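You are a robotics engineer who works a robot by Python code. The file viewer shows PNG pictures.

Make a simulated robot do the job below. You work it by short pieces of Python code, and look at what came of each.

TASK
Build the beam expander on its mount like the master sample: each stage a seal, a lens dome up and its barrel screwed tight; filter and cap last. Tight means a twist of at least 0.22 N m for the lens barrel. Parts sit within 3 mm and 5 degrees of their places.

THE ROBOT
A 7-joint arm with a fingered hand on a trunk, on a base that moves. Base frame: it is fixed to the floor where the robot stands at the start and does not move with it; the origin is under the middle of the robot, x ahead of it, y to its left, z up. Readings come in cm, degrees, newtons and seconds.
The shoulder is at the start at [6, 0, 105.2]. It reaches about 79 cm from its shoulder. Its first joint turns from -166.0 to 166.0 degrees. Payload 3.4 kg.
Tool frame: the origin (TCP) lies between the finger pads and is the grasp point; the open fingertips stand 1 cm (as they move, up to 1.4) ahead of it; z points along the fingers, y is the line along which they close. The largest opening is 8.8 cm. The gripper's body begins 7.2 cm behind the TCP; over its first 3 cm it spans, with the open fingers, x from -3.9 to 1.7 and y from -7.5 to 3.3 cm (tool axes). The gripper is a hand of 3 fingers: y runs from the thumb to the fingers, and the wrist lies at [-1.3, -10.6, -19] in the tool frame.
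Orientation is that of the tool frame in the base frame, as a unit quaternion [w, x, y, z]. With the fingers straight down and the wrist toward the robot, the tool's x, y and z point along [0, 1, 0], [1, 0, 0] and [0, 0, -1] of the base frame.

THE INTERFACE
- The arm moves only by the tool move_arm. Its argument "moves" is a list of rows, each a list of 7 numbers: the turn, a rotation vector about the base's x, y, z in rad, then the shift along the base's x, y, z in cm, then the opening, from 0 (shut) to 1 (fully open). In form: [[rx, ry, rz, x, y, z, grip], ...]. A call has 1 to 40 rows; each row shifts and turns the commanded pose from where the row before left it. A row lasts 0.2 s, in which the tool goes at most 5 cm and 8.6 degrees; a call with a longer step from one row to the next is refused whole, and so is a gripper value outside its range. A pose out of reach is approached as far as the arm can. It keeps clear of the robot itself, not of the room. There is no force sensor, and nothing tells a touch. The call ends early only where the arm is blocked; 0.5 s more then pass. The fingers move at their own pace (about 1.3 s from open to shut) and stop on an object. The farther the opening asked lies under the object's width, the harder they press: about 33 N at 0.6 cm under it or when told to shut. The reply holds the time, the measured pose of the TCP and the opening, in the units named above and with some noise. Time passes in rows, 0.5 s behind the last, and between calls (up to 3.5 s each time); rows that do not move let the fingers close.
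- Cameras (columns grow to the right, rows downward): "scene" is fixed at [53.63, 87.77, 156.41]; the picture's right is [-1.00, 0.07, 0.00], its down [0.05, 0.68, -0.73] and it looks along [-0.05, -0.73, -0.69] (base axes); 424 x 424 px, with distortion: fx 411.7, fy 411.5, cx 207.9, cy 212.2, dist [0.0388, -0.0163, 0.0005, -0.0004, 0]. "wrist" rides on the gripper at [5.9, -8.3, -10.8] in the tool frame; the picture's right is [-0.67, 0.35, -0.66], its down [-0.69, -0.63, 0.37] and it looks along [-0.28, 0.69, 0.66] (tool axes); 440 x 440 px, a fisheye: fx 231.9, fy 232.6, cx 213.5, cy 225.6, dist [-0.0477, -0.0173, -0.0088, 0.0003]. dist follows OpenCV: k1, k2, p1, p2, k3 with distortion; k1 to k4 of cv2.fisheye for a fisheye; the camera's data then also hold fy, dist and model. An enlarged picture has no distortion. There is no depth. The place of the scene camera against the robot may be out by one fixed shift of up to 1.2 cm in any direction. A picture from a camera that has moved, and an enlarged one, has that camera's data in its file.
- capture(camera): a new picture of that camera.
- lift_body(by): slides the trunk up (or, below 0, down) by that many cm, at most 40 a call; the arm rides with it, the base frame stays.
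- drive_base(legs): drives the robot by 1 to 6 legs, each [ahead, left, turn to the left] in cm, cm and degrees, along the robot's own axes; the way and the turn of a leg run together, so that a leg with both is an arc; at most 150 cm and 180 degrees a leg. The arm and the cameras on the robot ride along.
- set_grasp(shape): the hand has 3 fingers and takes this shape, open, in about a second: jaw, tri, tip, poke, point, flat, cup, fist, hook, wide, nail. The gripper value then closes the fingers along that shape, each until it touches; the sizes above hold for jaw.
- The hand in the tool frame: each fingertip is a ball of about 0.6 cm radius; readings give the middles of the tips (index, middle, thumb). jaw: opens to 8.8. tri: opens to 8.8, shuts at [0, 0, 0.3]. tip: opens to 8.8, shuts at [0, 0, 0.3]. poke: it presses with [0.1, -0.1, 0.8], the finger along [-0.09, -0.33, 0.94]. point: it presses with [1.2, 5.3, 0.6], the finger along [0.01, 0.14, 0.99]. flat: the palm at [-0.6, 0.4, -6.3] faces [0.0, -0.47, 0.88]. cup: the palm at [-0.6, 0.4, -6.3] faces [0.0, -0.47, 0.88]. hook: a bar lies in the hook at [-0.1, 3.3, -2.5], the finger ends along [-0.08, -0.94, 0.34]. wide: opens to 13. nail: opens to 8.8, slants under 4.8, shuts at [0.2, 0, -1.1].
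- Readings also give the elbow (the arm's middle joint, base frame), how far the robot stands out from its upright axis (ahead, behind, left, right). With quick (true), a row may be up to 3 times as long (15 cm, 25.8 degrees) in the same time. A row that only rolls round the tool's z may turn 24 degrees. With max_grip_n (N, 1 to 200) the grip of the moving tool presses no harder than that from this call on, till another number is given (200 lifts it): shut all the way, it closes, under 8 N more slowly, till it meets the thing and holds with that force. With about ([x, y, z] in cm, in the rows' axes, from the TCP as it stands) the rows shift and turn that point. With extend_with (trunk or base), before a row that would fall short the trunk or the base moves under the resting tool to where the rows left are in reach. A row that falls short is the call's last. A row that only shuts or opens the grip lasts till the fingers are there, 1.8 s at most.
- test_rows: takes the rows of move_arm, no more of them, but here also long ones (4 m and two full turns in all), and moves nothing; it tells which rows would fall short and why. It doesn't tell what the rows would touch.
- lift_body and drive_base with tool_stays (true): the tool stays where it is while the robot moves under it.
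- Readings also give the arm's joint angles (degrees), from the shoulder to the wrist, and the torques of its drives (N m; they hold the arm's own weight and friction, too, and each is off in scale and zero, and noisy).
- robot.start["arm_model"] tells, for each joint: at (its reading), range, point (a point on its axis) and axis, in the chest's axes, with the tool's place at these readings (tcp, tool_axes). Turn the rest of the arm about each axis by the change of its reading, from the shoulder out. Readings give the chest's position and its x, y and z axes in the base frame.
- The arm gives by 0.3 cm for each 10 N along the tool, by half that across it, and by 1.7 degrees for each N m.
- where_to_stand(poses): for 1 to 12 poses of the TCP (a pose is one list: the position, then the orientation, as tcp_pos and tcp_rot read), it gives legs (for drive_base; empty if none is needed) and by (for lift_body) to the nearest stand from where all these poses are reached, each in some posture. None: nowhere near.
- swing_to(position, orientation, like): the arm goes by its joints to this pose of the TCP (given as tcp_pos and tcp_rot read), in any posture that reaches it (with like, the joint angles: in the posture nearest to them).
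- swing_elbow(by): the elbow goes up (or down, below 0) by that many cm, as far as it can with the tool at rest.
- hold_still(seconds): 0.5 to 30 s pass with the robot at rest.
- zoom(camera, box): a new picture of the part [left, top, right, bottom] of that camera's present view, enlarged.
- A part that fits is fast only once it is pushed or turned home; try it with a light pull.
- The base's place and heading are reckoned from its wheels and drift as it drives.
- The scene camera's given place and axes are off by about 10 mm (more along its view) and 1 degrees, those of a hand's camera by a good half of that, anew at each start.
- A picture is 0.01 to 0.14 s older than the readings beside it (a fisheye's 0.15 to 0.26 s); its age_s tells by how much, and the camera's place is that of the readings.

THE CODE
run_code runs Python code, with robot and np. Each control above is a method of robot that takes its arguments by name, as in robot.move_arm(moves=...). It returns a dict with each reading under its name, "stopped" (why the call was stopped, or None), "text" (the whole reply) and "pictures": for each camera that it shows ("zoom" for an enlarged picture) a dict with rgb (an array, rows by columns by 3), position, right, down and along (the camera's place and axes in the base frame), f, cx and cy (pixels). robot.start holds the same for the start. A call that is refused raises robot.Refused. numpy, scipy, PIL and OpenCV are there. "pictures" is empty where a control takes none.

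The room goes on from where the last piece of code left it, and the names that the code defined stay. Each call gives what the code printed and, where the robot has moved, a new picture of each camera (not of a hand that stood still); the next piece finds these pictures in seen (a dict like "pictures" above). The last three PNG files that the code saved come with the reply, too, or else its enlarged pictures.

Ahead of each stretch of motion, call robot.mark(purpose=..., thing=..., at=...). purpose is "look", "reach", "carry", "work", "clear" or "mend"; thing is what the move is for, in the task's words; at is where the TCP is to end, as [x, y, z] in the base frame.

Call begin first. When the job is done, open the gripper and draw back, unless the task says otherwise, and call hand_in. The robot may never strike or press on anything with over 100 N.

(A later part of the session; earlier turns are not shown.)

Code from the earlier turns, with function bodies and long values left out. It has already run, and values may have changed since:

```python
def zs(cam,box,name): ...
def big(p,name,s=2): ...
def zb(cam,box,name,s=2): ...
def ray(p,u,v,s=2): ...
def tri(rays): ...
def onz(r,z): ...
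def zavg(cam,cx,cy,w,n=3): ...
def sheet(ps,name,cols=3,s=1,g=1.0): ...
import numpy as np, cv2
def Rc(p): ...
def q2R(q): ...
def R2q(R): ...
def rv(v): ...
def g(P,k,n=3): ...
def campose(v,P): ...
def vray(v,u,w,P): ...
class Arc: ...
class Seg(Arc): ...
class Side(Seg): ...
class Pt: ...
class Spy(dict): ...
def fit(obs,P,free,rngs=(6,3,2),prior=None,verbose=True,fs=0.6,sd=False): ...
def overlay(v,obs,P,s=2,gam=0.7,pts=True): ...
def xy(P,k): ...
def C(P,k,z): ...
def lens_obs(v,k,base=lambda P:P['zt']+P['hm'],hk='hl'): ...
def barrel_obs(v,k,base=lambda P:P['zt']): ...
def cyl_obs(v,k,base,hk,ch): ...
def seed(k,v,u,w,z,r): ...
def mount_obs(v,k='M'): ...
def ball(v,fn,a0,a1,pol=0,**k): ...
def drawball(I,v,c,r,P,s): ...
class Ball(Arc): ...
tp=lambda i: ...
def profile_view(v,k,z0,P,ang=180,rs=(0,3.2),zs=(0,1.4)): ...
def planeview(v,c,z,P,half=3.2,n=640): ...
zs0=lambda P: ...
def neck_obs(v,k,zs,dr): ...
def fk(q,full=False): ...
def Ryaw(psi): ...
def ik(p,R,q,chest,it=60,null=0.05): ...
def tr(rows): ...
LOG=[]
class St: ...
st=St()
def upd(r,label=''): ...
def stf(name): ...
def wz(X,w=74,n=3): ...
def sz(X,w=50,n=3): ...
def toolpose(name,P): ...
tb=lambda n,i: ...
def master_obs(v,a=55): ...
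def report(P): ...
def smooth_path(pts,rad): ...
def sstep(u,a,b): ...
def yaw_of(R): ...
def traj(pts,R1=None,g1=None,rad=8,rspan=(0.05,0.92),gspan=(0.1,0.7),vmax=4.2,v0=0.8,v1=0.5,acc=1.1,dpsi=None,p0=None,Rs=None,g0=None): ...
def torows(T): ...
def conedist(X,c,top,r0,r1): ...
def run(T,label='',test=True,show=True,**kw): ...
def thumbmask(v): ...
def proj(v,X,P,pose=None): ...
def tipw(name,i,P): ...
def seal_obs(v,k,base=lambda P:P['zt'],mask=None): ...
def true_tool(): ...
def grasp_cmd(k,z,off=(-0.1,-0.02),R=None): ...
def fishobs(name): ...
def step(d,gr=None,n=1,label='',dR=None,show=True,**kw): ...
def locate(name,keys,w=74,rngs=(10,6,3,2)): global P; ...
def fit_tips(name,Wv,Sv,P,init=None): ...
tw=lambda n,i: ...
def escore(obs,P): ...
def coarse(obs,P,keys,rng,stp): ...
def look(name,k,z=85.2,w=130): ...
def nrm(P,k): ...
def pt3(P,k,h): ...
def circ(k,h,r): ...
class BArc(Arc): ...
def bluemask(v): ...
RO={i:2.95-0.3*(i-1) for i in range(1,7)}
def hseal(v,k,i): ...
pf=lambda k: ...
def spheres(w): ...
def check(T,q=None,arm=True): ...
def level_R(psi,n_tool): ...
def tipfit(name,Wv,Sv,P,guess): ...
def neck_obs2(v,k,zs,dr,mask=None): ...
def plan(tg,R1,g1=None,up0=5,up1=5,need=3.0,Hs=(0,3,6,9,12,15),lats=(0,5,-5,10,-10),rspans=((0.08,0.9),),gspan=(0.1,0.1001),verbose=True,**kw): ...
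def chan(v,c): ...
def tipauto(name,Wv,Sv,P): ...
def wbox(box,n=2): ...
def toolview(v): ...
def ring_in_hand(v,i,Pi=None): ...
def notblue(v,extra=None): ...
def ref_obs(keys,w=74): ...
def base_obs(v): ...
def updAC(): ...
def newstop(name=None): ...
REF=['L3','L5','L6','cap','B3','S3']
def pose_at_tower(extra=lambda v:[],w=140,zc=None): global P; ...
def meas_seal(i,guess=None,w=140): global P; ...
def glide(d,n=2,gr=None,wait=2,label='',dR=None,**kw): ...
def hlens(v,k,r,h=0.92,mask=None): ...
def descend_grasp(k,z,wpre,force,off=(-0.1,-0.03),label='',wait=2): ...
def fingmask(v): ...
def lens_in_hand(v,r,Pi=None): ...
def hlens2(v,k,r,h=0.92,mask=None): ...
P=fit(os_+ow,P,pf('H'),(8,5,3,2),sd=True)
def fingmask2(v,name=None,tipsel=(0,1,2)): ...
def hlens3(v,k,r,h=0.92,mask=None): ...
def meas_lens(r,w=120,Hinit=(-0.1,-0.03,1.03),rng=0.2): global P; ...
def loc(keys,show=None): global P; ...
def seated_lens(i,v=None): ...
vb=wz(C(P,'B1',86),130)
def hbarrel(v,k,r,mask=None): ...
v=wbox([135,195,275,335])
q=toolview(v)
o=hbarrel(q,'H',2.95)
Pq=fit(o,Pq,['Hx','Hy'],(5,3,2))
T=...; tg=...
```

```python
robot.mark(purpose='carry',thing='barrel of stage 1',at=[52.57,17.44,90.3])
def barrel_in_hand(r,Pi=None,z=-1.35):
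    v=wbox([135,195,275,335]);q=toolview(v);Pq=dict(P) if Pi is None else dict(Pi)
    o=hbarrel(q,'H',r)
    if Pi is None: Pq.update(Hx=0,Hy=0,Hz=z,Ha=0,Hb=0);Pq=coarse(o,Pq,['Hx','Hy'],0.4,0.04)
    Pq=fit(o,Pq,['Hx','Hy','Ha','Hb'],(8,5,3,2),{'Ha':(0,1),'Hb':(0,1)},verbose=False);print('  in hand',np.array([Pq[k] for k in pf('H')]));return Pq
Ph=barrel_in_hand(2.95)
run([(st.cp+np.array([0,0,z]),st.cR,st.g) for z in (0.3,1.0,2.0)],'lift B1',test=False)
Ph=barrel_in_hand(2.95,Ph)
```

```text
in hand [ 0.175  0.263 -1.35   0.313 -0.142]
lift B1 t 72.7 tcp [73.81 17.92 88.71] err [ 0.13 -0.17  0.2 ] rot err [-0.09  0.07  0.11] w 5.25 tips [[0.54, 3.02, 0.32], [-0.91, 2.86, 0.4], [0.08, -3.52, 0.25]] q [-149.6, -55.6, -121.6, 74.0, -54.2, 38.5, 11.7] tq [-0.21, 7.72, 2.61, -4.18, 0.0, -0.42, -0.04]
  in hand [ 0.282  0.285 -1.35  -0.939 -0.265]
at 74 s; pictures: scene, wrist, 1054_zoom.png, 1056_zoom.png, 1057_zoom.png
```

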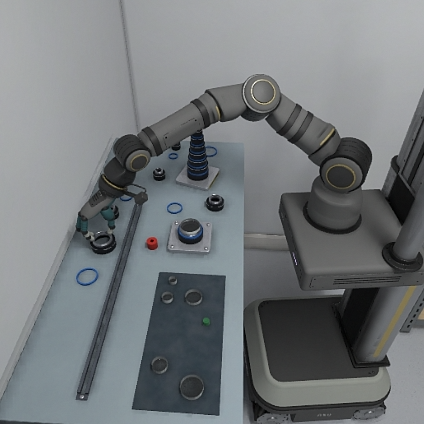

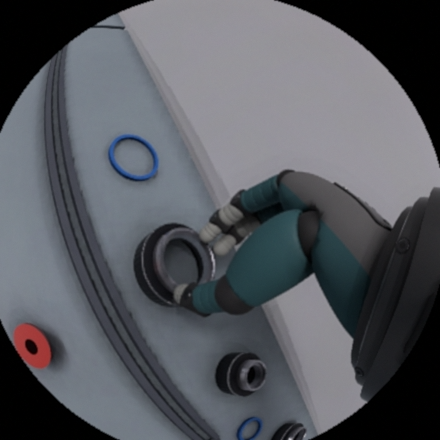

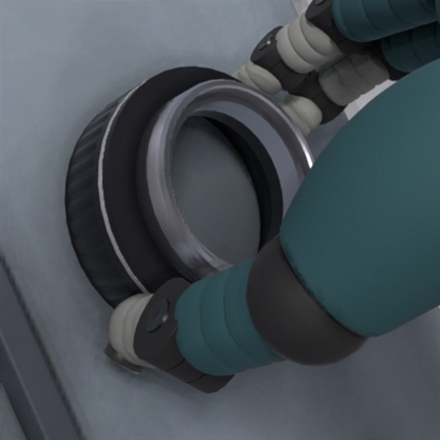

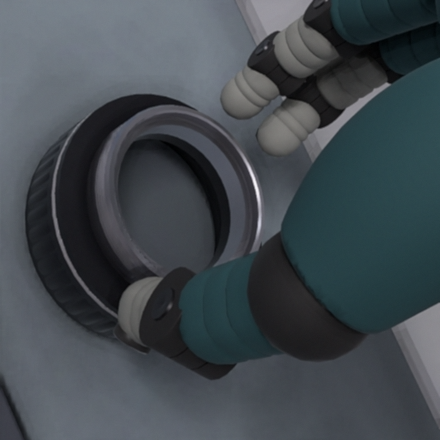

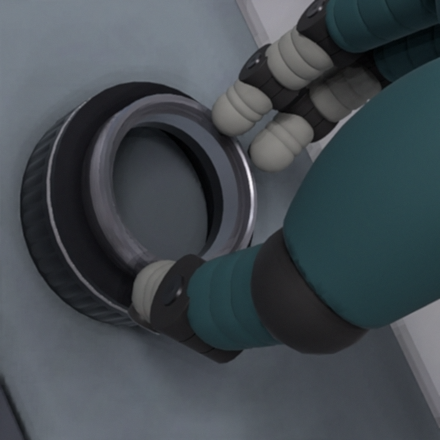

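```python
robot.mark(purpose='mend',thing='barrel of stage 1',at=[73.8,18.1,86.3])
step([0,0,0],7.2/8.8,1,'reopen',max_grip_n=12);st.held=0
Vr,orf=loc(['S3','cap','L5','L6','S5','B4'])
vb=wz(C(P,'B1',86),130);sb=sz(C(P,'B1',86),50)
o=barrel_obs(vb,'B1')[:3]+barrel_obs(sb,'B1')[:2]
print(xy(P,'B1'));P=coarse(o,P,['B1x','B1y'],1.0,0.06);P=fit(o,P,['B1x','B1y'],(5,3,2));print(xy(P,'B1'))
sheet([overlay(vb,o,P,2),overlay(sb,o,P,2)],'a.png',2)
```

```text
reopen t 74.6 tcp [73.83 17.95 88.71] err [ 0.15 -0.14  0.2 ] rot err [-0.09  0.07  0.11] w 7.25 tips [[0.5, 4.08, 0.48], [-0.99, 4.2, 0.37], [0.02, -4.22, 0.29]] q [-149.7, -55.7, -121.5, 73.9, -54.2, 38.6, 11.6] tq [0.34, 8.09, 2.3, -4.05, -0.09, -0.46, 0.01]
n 355 med|r| 0.28 out 2%
tool [73.933 17.959 88.566] true-cmd [ 0.25  -0.131  0.054]
[73.757 18.05 ]
n 107 med|r| 0.16 out 2%
[73.491 18.397]
at 75 s; pictures: scene, wrist, a.png
```

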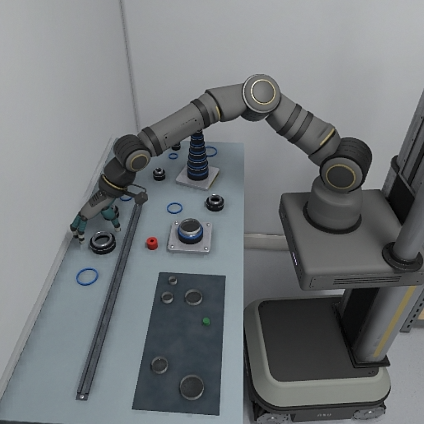

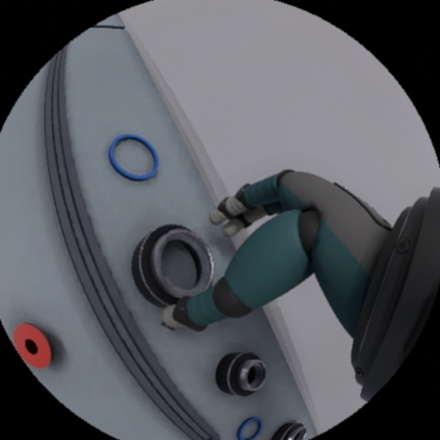

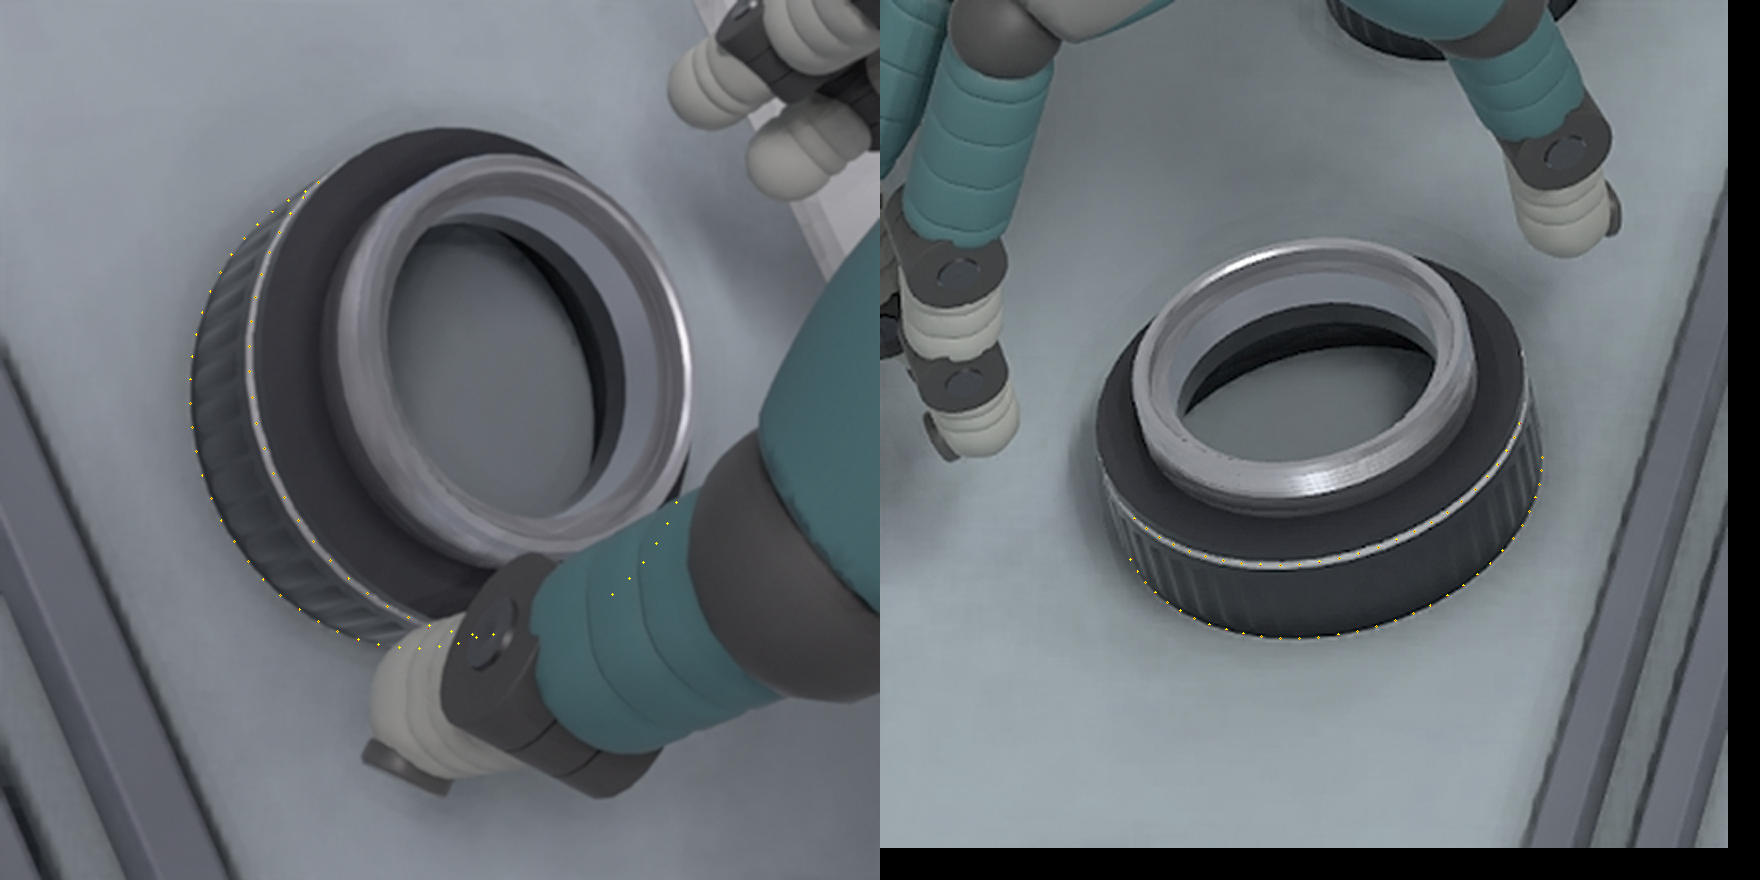

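```python
descend_grasp('B1',86.3,7.2,12,off=(-0.05,-0.03),wait=1)
Ph=barrel_in_hand(2.95,z=-1.25)
robot.mark(purpose='carry',thing='barrel of stage 1',at=[52.57,17.44,90.3])
run([(st.cp+np.array([0,0,z]),st.cR,st.g) for z in (0.3,1.0,2.0,2.0)],'lift B1',test=False)
Ph=barrel_in_hand(2.95,Ph)
```

```text
at [73.37 18.31 86.31] w 7.24
close B1 t 77.5 tcp [73.39 18.35 86.27] err [ 0.14 -0.24  0.02] rot err [-0.09  0.07  0.2 ] w 5.17 tips [[0.52, 3.08, 0.32], [-1.0, 3.07, 0.35], [0.02, -3.31, 0.31]] q [-149.1, -58.0, -120.9, 76.7, -60.1, 36.4, 16.2] tq [0.41, 7.86, 2.43, -4.02, -0.15, -0.5, 0.0]
  in hand [-0.039 -0.046 -1.25  -0.43   0.478]
lift B1 t 78.5 tcp [73.3  18.47 88.29] err [ 0.05 -0.12  0.04] rot err [-0.09  0.07  0.11] w 5.13 tips [[0.52, 3.08, 0.32], [-1.0, 3.07, 0.35], [-0.02, -3.29, 0.17]] q [-148.4, -56.6, -119.0, 76.0, -58.6, 38.9, 15.1] tq [0.36, 8.39, 2.8, -4.2, -0.07, -0.43, -0.03]
  in hand [-0.043 -0.01  -1.25  -0.895  0.331]
at 79 s; pictures: scene, wrist, 1083_zoom.png, 1085_zoom.png, 1086_zoom.png
```

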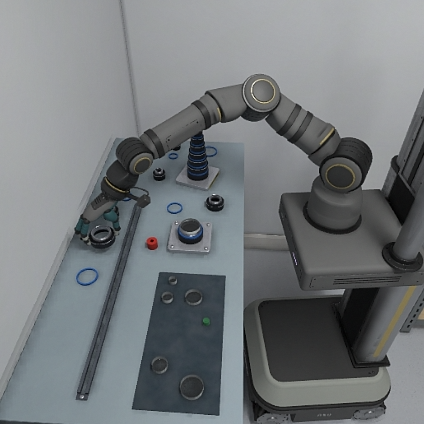

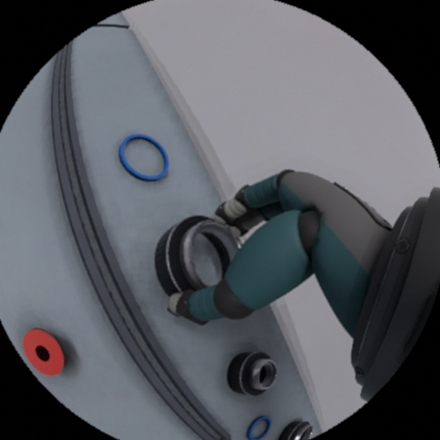

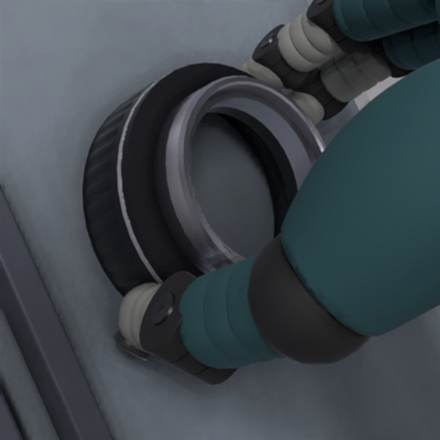

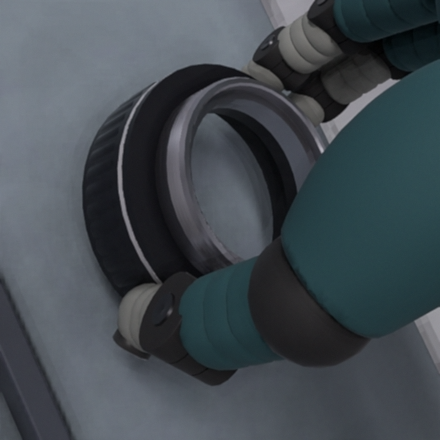

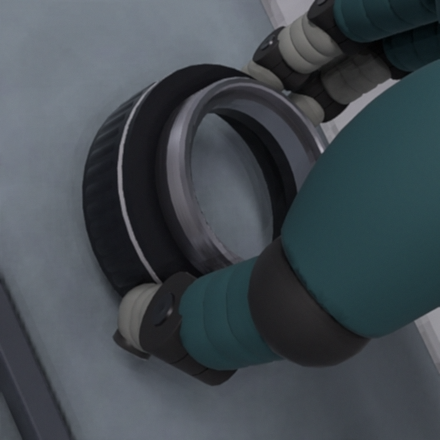

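```python
st.held=3.0
tg=C(P,'T',P['Tz']+0.85+1.2+1.25)+np.array([-0.12,0.07,0])
T=plan(tg,Ryaw(110),None,up0=4,up1=2.5,Hs=(0,),lats=(0,),rspans=((0.1,0.9),),vmax=3.4,acc=0.7,v0=0.5,v1=0.3)
run(T+[T[-1]]*3,'barrel over mount')
def meas_barrel(r,w=140,Hinit=(-0.05,0,1.25),rng=0.2,refs=None):
    global P,REF
    if refs: REF=refs
    Wv,Sv,ot=pose_at_tower(w=w,zc=P['Tz']+2.2)
    pT,RT=true_tool()
    gz=pT+RT@np.array(Hinit)
    P.update(Hx=gz[0],Hy=gz[1],Hz=gz[2],Ha=0,Hb=0)
    ow=hbarrel(Wv,'H',r,mask=fingmask2(Wv,tipsel=(2,)));os_=hbarrel(Sv,'H',r,mask=fingmask2(Sv));oh=ow+os_
    for v in (Wv,Sv):
        m=fingmask2(v,tipsel=(2,) if v is Wv else (0,1,2));ri=r-0.87 if r>1.5 else 0.67
        oh+=[Arc(v,circ('H',2.62,ri),125,235,1,mask=m),Arc(v,circ('H',2.62,ri),-25,25,1,mask=m)]
    ow[0].pol=os_[0].pol=0
    if rng: P=coarse(oh,P,['Hx','Hy','Hz'],rng,0.05)
    P=fit(oh,P,pf('H'),(5,3,2),sd=True)
    d=pt3(P,'H',0)-pt3(P,'T',0.85); st.inhand=RT.T@(pt3(P,'H',0)-pT)
    print('barrel bottom from neck top',d,'tilt',round(P['Ha'],2),round(P['Hb'],2),'in tool',st.inhand,'sd',[round(P['_sd'][k],3) for k in pf('H')])
    sheet([overlay(v,oh+ot,P,2.2) for v in (Wv,Sv)],'a.png',2)
    meas_barrel.v=(Wv,Sv,oh)
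    return d
newstop()
for k in ['L2','L3','L4','L5','L6','F','cap','B3','B4','B5','B2','S3','S4','S5']: print(k,proj(st.f,C(P,k,85.6),P)[0].round(0),end='; ')
```

```text
plan rows 17 H,lat,rs (0, 0, (0.1, 0.9)) {'master': 3.5, 'tower': 0.8, 'wall': 2.6, 'reach': 49.2, 'j6': 39.5, 'elz': 107.2} {'master': (16, 18), 'wall': (0, 6), 'tower': (12, 14)} [-122.  -75.  -84.   97.  -40.   81.  -71.]
barrel over mount t 82.6 tcp [52.6  17.31 91.38] err [ 0.15 -0.2   0.01] rot err [ 0.27 -0.19 -0.19] w 5.21 tips [[0.52, 3.05, 0.31], [-0.89, 3.09, 0.3], [-0.08, -3.29, 0.27]] q [-121.8, -68.3, -88.9, 95.9, -32.4, 78.3, -76.6] tq [0.25, 6.07, 3.56, -2.22, 0.51, -0.07, 0.04]
L2 [291. 186.]; L3 [252. 209.]; L4 [299. 216.]; L5 [270. 244.]; L6 [253. 251.]; F [261. 185.]; cap [227. 343.]; B3 [  2. 265.]; B4 [217. 459.]; B5 [ 77. 423.]; B2 [145. 459.]; S3 [301. 364.]; S4 [ 89. 393.]; S5 [163. 472.];
at 83 s; pictures: scene, wrist
```

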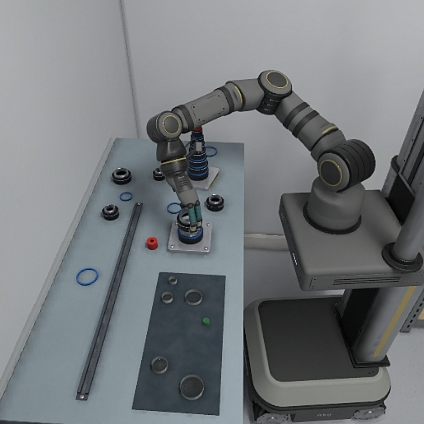

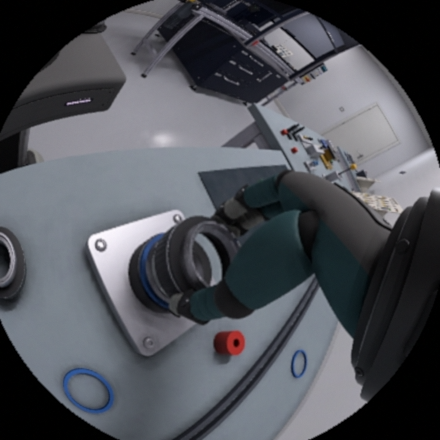

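```python
d=meas_barrel(2.95,refs=['cap','S4','S3','B3'])
```

```text
tool [52.613 17.453 91.45 ] true-cmd [ 0.163 -0.053  0.085] tilt [ 0.314  0.052 -0.063]
n 92 med|r| 0.19 out 7%
barrel bottom from neck top [ 0.102 -0.026  1.347] tilt 1.08 -0.05 in tool [-0.04  -0.067  1.188] sd [0.009, 0.011, 0.007, 0.306, 0.21]
at 83 s; pictures: a.png
```

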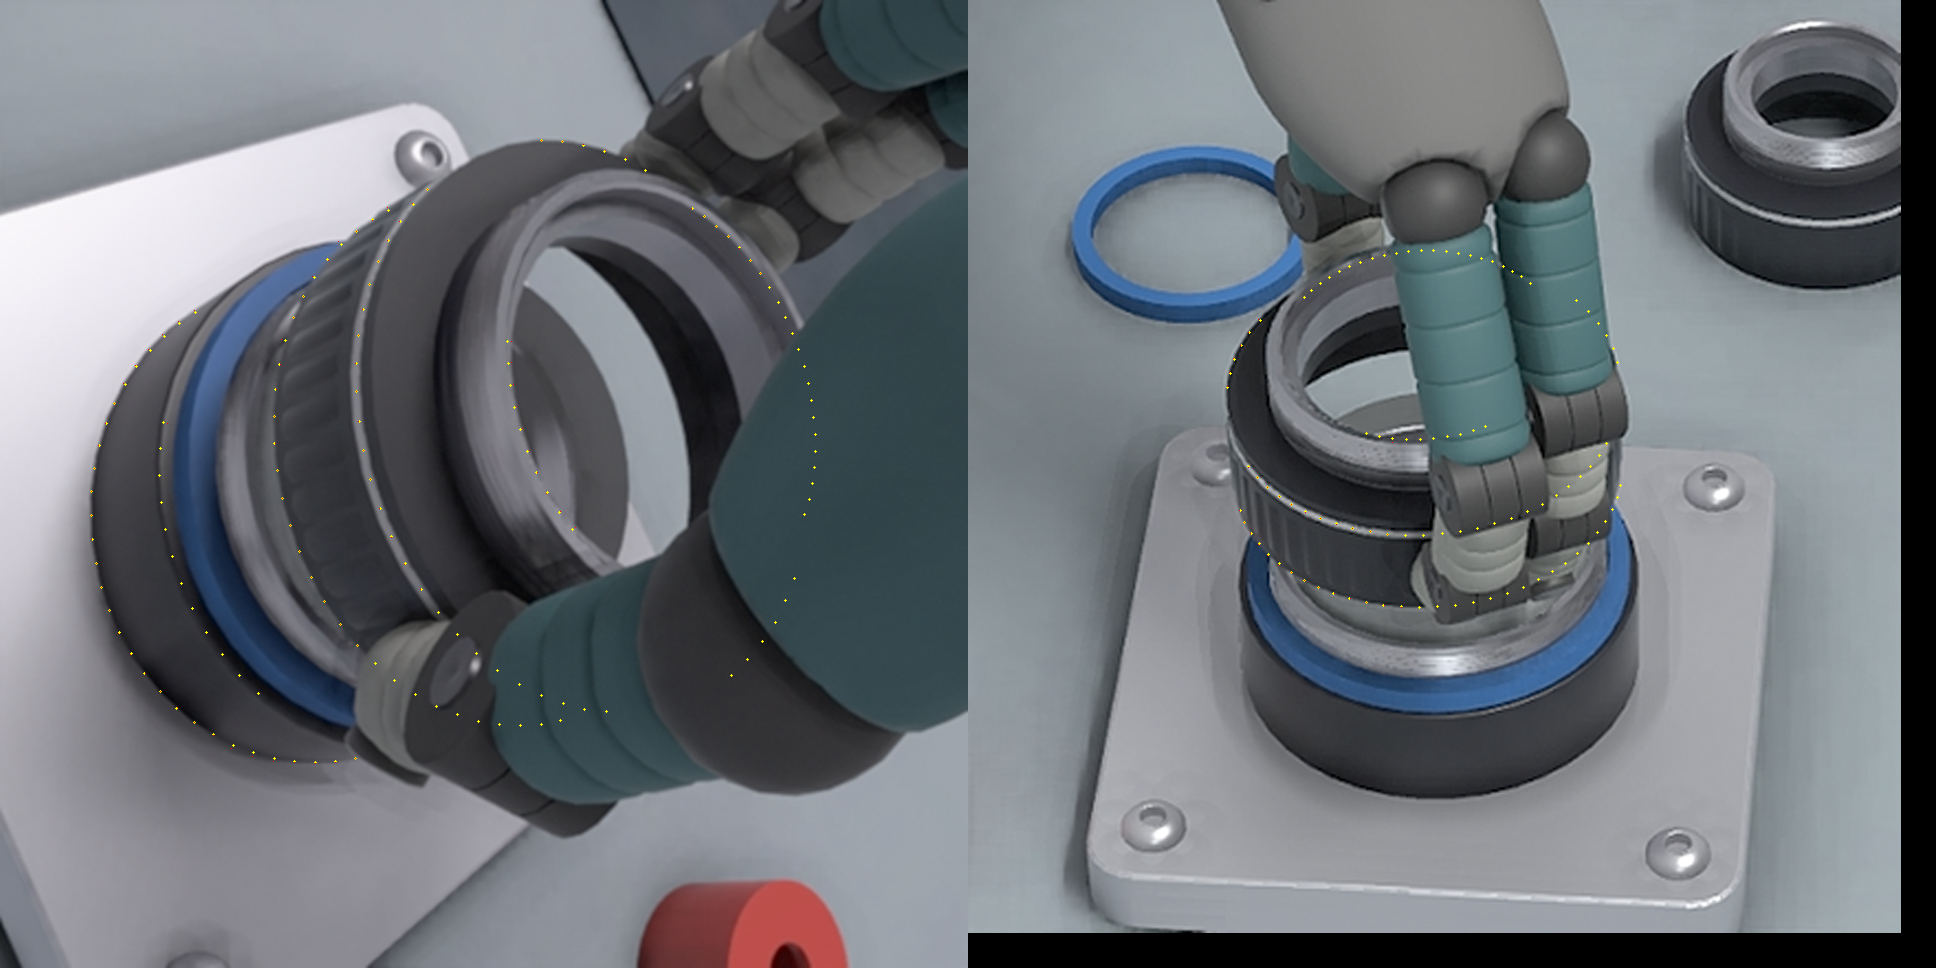

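```python
def correct(d,dz,n=3,wait=3,gain=1.0,tilt=True,label='lower',first=0.5,**kw):
    pT,RT=true_tool()
    dR=np.radians([P['Hb'],-P['Ha'],0])*gain if tilt else np.zeros(3)
    r=pt3(P,'H',0)-pT; sh=-np.r_[d[:2],0]-np.cross(dR,r)
    T=[]
    for j in range(n):
        k=float(sstep((j+1)/n,0,1));kk=min(1,(j+1)/max(1,round(n*first)))
        T.append((st.cp+sh*kk+np.array([0,0,dz*k]),rv(dR*kk)@st.cR,st.g))
    return run(T+[T[-1]]*wait,label,test=False,**kw)
correct(d,0.12-d[2],n=4,gain=0.8)
d=meas_barrel(2.95,Hinit=st.inhand,rng=0.1)
```

```text
lower t 84.1 tcp [52.45 17.41 90.1 ] err [ 0.12 -0.12 -0.04] rot err [ 0.28  0.21 -0.19] w 5.13 tips [[0.52, 3.05, 0.31], [-0.89, 3.09, 0.3], [0.06, -3.44, 0.31]] q [-121.4, -69.0, -89.9, 97.6, -33.5, 76.3, -77.0] tq [0.06, 6.01, 3.59, -1.65, 0.7, -0.06, 0.04]
tool [52.498 17.54  90.176] true-cmd [0.169 0.007 0.038] tilt [ 0.306  0.398 -0.072]
n 85 med|r| 0.26 out 5%
barrel bottom from neck top [-0.041  0.01   0.082] tilt 0.59 0.44 in tool [ 0.014 -0.1    1.178] sd [0.01, 0.011, 0.007, 0.329, 0.213]
at 84 s; pictures: scene, wrist, a.png
```

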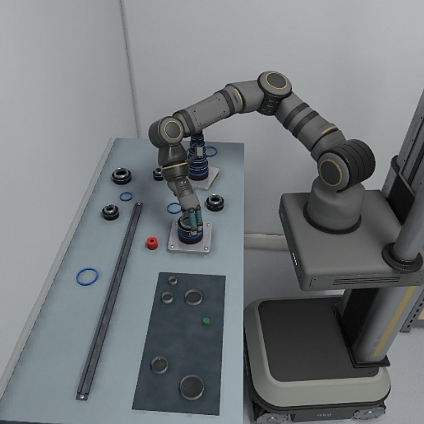

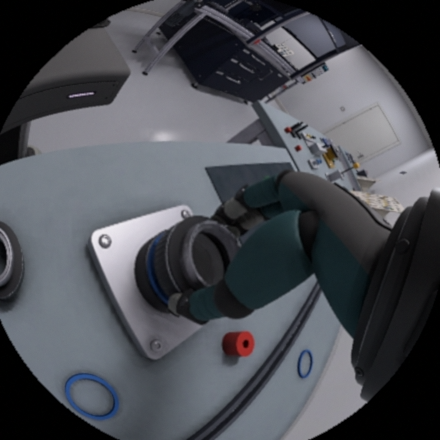

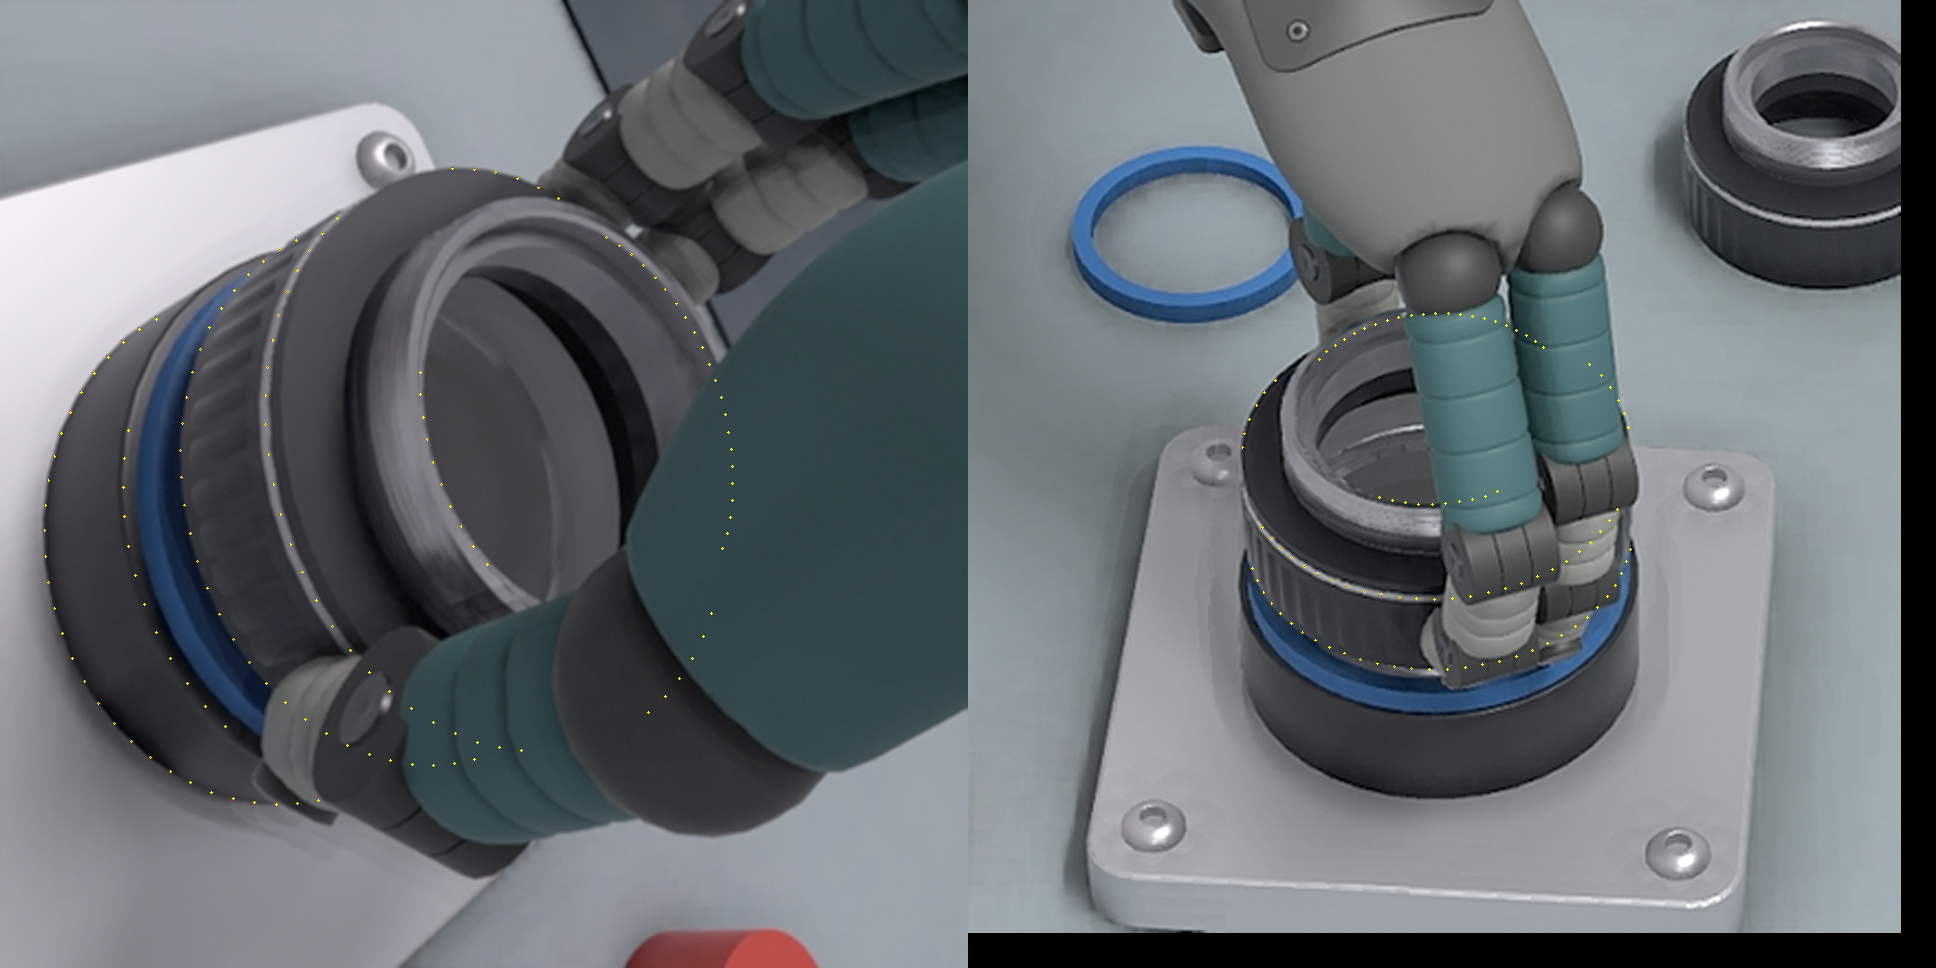

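```python
import time
print(st.cp, st.p, st.g, st.w, st.q)
print({k:round(P[k],3) for k in pf('T')+pf('H')})
```

```text
[52.329 17.534 90.138] [52.45 17.41 90.1 ] 0.0 5.13 [-2.119 -1.204 -1.569  1.703 -0.585  1.332 -1.344]
{'Tx': np.float64(52.57), 'Ty': np.float64(17.437), 'Tz': 88.066, 'Ta': 0, 'Tb': 0, 'Hx': np.float64(52.529), 'Hy': np.float64(17.446), 'Hz': np.float64(88.997), 'Ha': 0.593, 'Hb': 0.443}
at 84 s; pictures: none, as the robot has not moved
```

```python
a=sz(C(P,'M',90),50,4)
b=sz(np.array([49.64,-6.98,94]),90,4)
c=wz(C(P,'M',90),150,2)
w=robot.capture(camera='wrist')['pictures']['wrist']
s=robot.capture(camera='scene')['pictures']['scene']
sheet([a,b,c,w,s],'a.png',3,s=1.4,g=0.8)
print(list(LOG[-1][1].keys()))
print(LOG[-1][1]['text'])
```

```text
['stopped', 'text', 'time', 'tcp_pos', 'tcp_rot', 'gripper_width', 'shape', 'fingertips', 'joint angles', 'joint torques', 'elbow', "joints allow a turn about the tool's z of", 'trunk travel left (down, up)', 'robot x, y, heading', 'stands out', 'chest position', 'chest axes']
time: 84.1
tcp_pos: [52.45, 17.41, 90.1]
tcp_rot: [0.006, -0.172, 0.985, 0.001]
gripper_width: 5.13
shape: jaw
fingertips: [[0.52, 3.05, 0.31], [-0.89, 3.09, 0.3], [0.06, -3.44, 0.31]]
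joint angles: [-121.4, -69.0, -89.9, 97.6, -33.5, 76.3, -77.0]
joint torques: [0.06, 6.01, 3.59, -1.65, 0.7, -0.06, 0.04]
elbow: [30.59, -9.09, 109.56]
joints allow a turn about the tool's z of: [100.0, -110.0]
trunk travel left (down, up): [-47.5, 11.5]
robot x, y, heading: [9.29, 10.09, -0.3]
stands out: [53.3, 27.3, 26.8, 26.8]
chest position: [9.17, 9.95, 100.0]
chest axes: [[1.0, -0.0007, 0.0], [0.0007, 1.0, -0.0002], [0.0, 0.0002, 1.0]]
at 84 s; pictures: a.png
```

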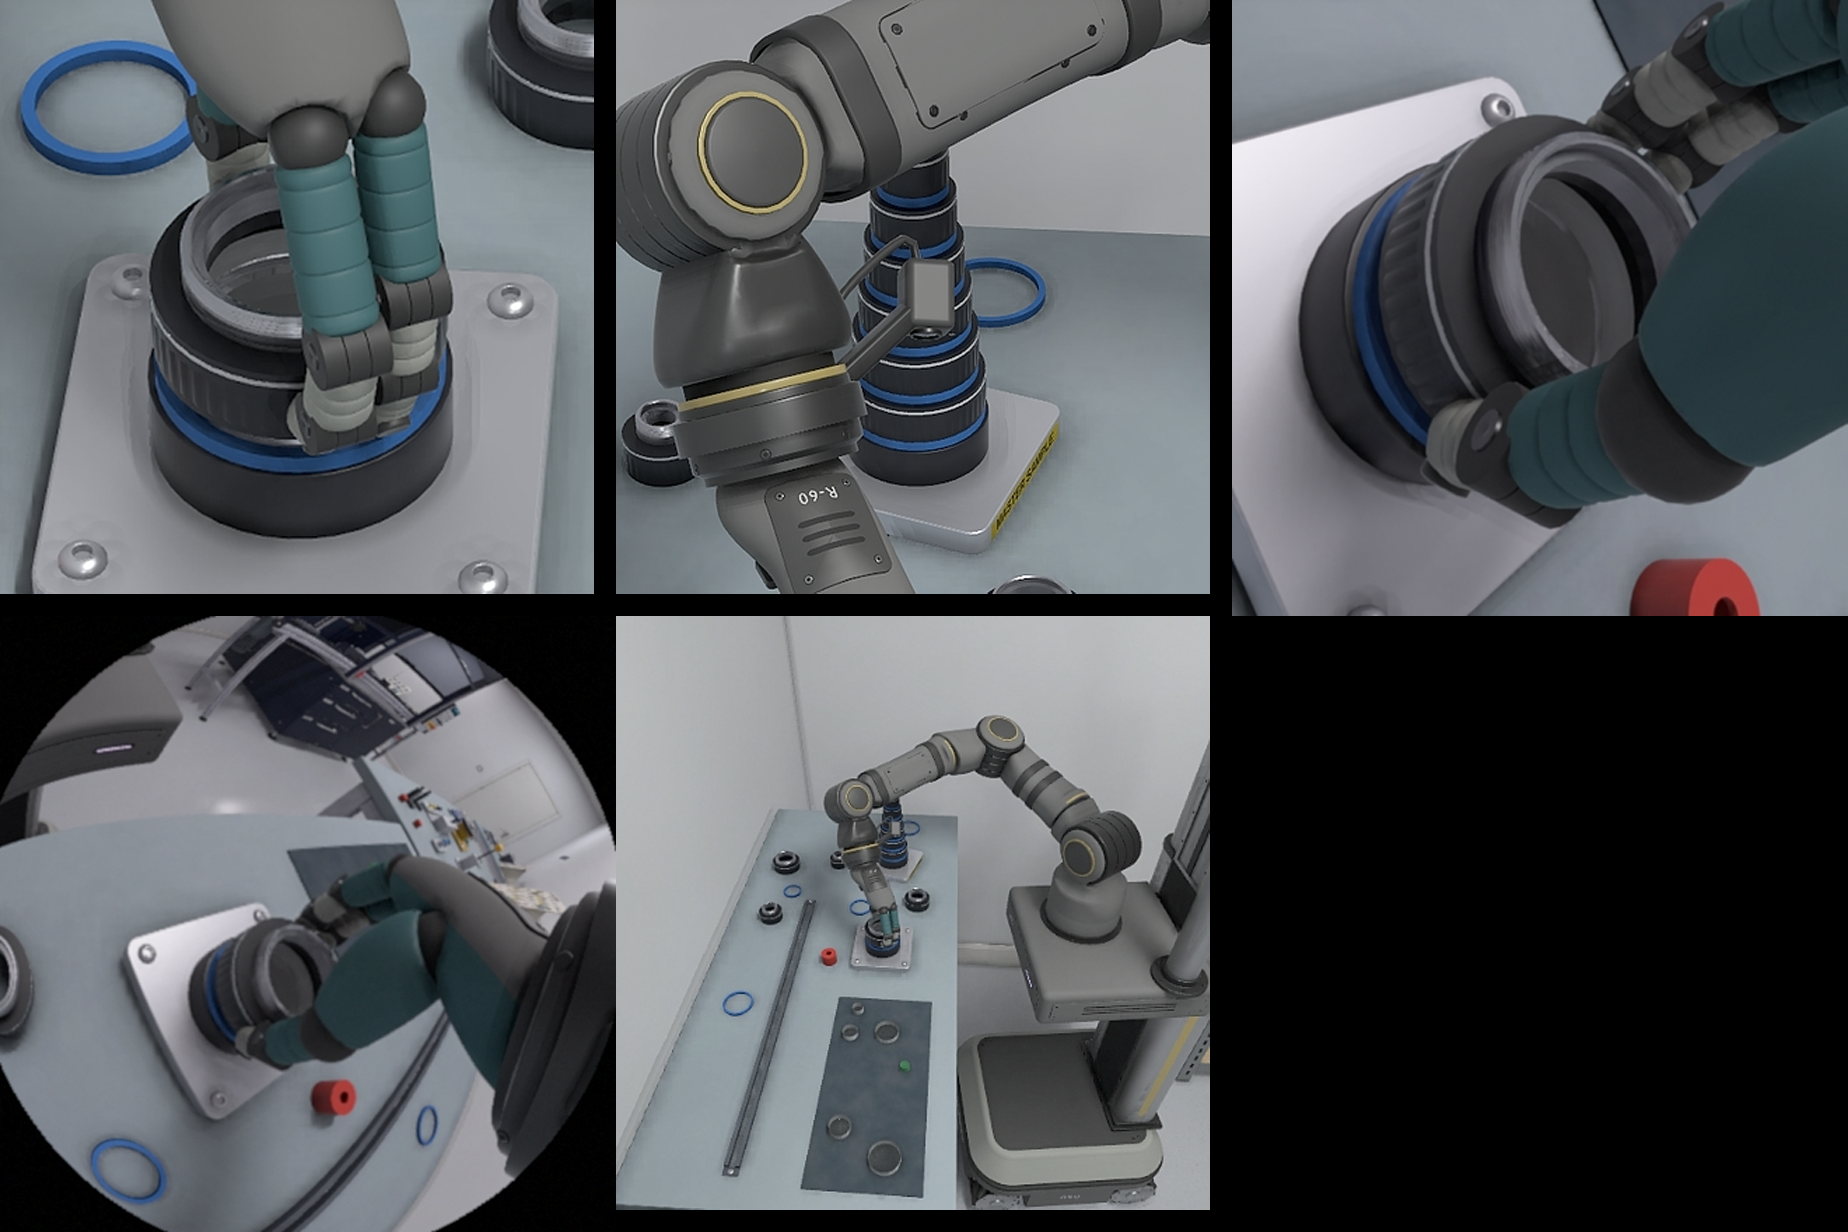

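```python
robot.mark(purpose='carry',thing='lens barrel 1',at=[52.57,17.44,89.85])
d=pt3(P,'H',0)-pt3(P,'T',0.85)
correct(d,-0.3,n=3,wait=3,gain=0.6)
d=meas_barrel(2.95,Hinit=st.inhand,rng=0.1)
```

```text
lower t 85.4 tcp [52.49 17.36 90.  ] err [ 0.13 -0.16  0.16] rot err [-0.02  0.09 -0.19] w 5.12 tips [[0.52, 3.05, 0.31], [-0.89, 3.09, 0.3], [0.03, -3.3, 0.34]] q [-121.0, -69.1, -89.9, 98.1, -33.8, 75.8, -77.2] tq [0.14, 5.94, 3.09, -1.25, 0.41, 0.25, 0.06]
tool [52.524 17.499 90.011] true-cmd [ 0.161 -0.02   0.172] tilt [ 0.109  0.295 -0.084]
n 93 med|r| 0.31 out 11%
barrel bottom from neck top [-0.021 -0.022 -0.065] tilt 0.59 0.28 in tool [ 0.025 -0.087  1.159] sd [0.011, 0.011, 0.007, 0.333, 0.214]
at 85 s; pictures: scene, wrist, a.png
```

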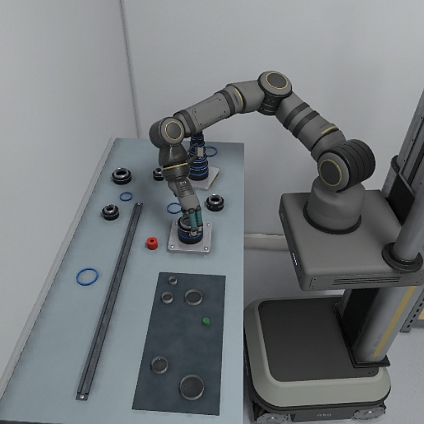

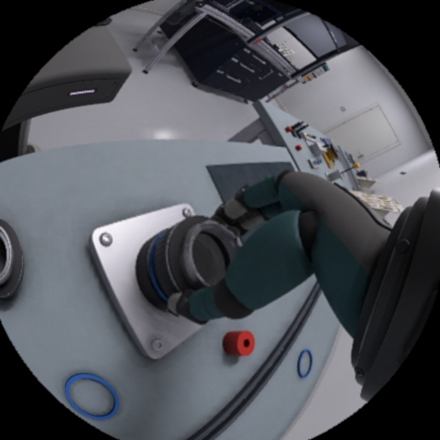

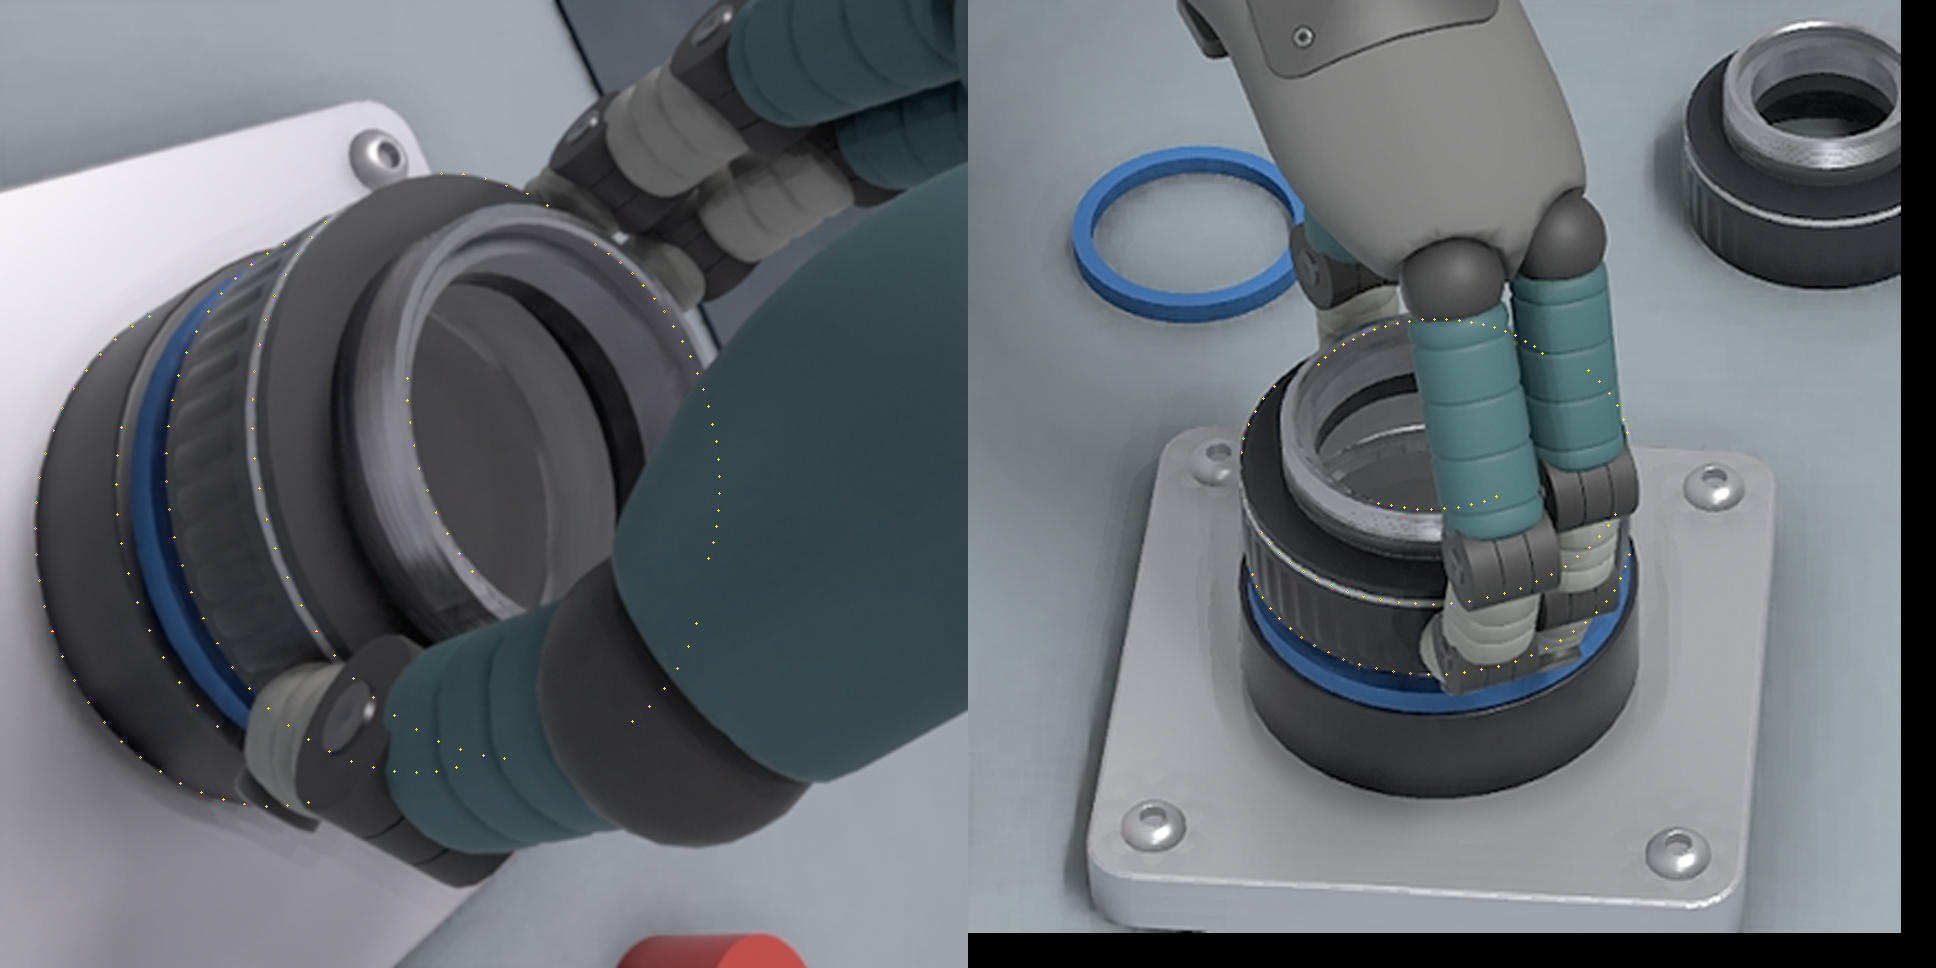

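```python
def screwT(deg,dz,axis=None,dxy=(0,0),wmax=8.3,ease0=True,ease1=True,g=None):
    # turn about the vertical through 'axis' (commanded frame)
    c=st.cp+st.cR@np.r_[st.inhand[:2],0] if axis is None else np.r_[axis,st.cp[2]]
    a=abs(deg);w=[]
    pre=[3.0,6.0] if ease0 else [];post=[6.0,3.0] if ease1 else []
    if a<sum(pre)+sum(post)+4: pre=post=[]
    n=int(np.ceil((a-sum(pre)-sum(post))/wmax));w=np.array(pre+[(a-sum(pre)-sum(post))/n]*n+post)
    T=[]
    for k in np.cumsum(w)/a:
        Rz=rv([0,0,np.radians(deg*k)])
        T.append((c+Rz@(st.cp-c)+np.array([dxy[0]*k,dxy[1]*k,dz*k]),Rz@st.cR,st.g if g is None else g))
    return T
robot.mark(purpose='work',thing='lens barrel 1',at=[52.57,17.44,89.8])
T=screwT(-92,-0.07)
print(check(T))
run(T+[T[-1]]*2,'screw',max_grip_n=18)
print(yaw_of(st.cR))
d=meas_barrel(2.95,Hinit=st.inhand,rng=0.1,refs=['L3','L5','L6','cap','B3','S3'])
```

```text
({'master': 4.7, 'tower': 8.2, 'wall': 19.7, 'reach': 42.1, 'j6': 14.6, 'elz': 109.6}, {'master': (0, 17), 'wall': (0, 12), 'tower': (12, 10)}, array([-81., -12., -71., 134., -24.,  15.,  10.]))
screw t 88.5 tcp [52.54 17.19 90.08] err [ 0.08 -0.24  0.31] rot err [ 0.04 -0.09 -0.18] w 4.87 tips [[0.58, 3.21, 0.32], [-1.01, 3.08, 0.33], [0.09, -3.3, 0.23]] q [-80.9, -11.8, -71.0, 133.4, -21.5, 14.5, 7.5] tq [0.18, 0.08, -0.42, -4.03, 0.02, 0.09, 0.0]
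17.995640830719992
tool [52.62  17.352 89.906] true-cmd [ 0.16  -0.08   0.138] tilt [ 0.041 -0.232  0.405]
n 130 med|r| 0.22 out 8%
barrel bottom from neck top [-0.02   0.    -0.101] tilt 0.32 -0.23 in tool [ 0.127 -0.041  1.089] sd [0.01, 0.009, 0.008, 0.174, 0.2]
at 89 s; pictures: scene, wrist, a.png
```

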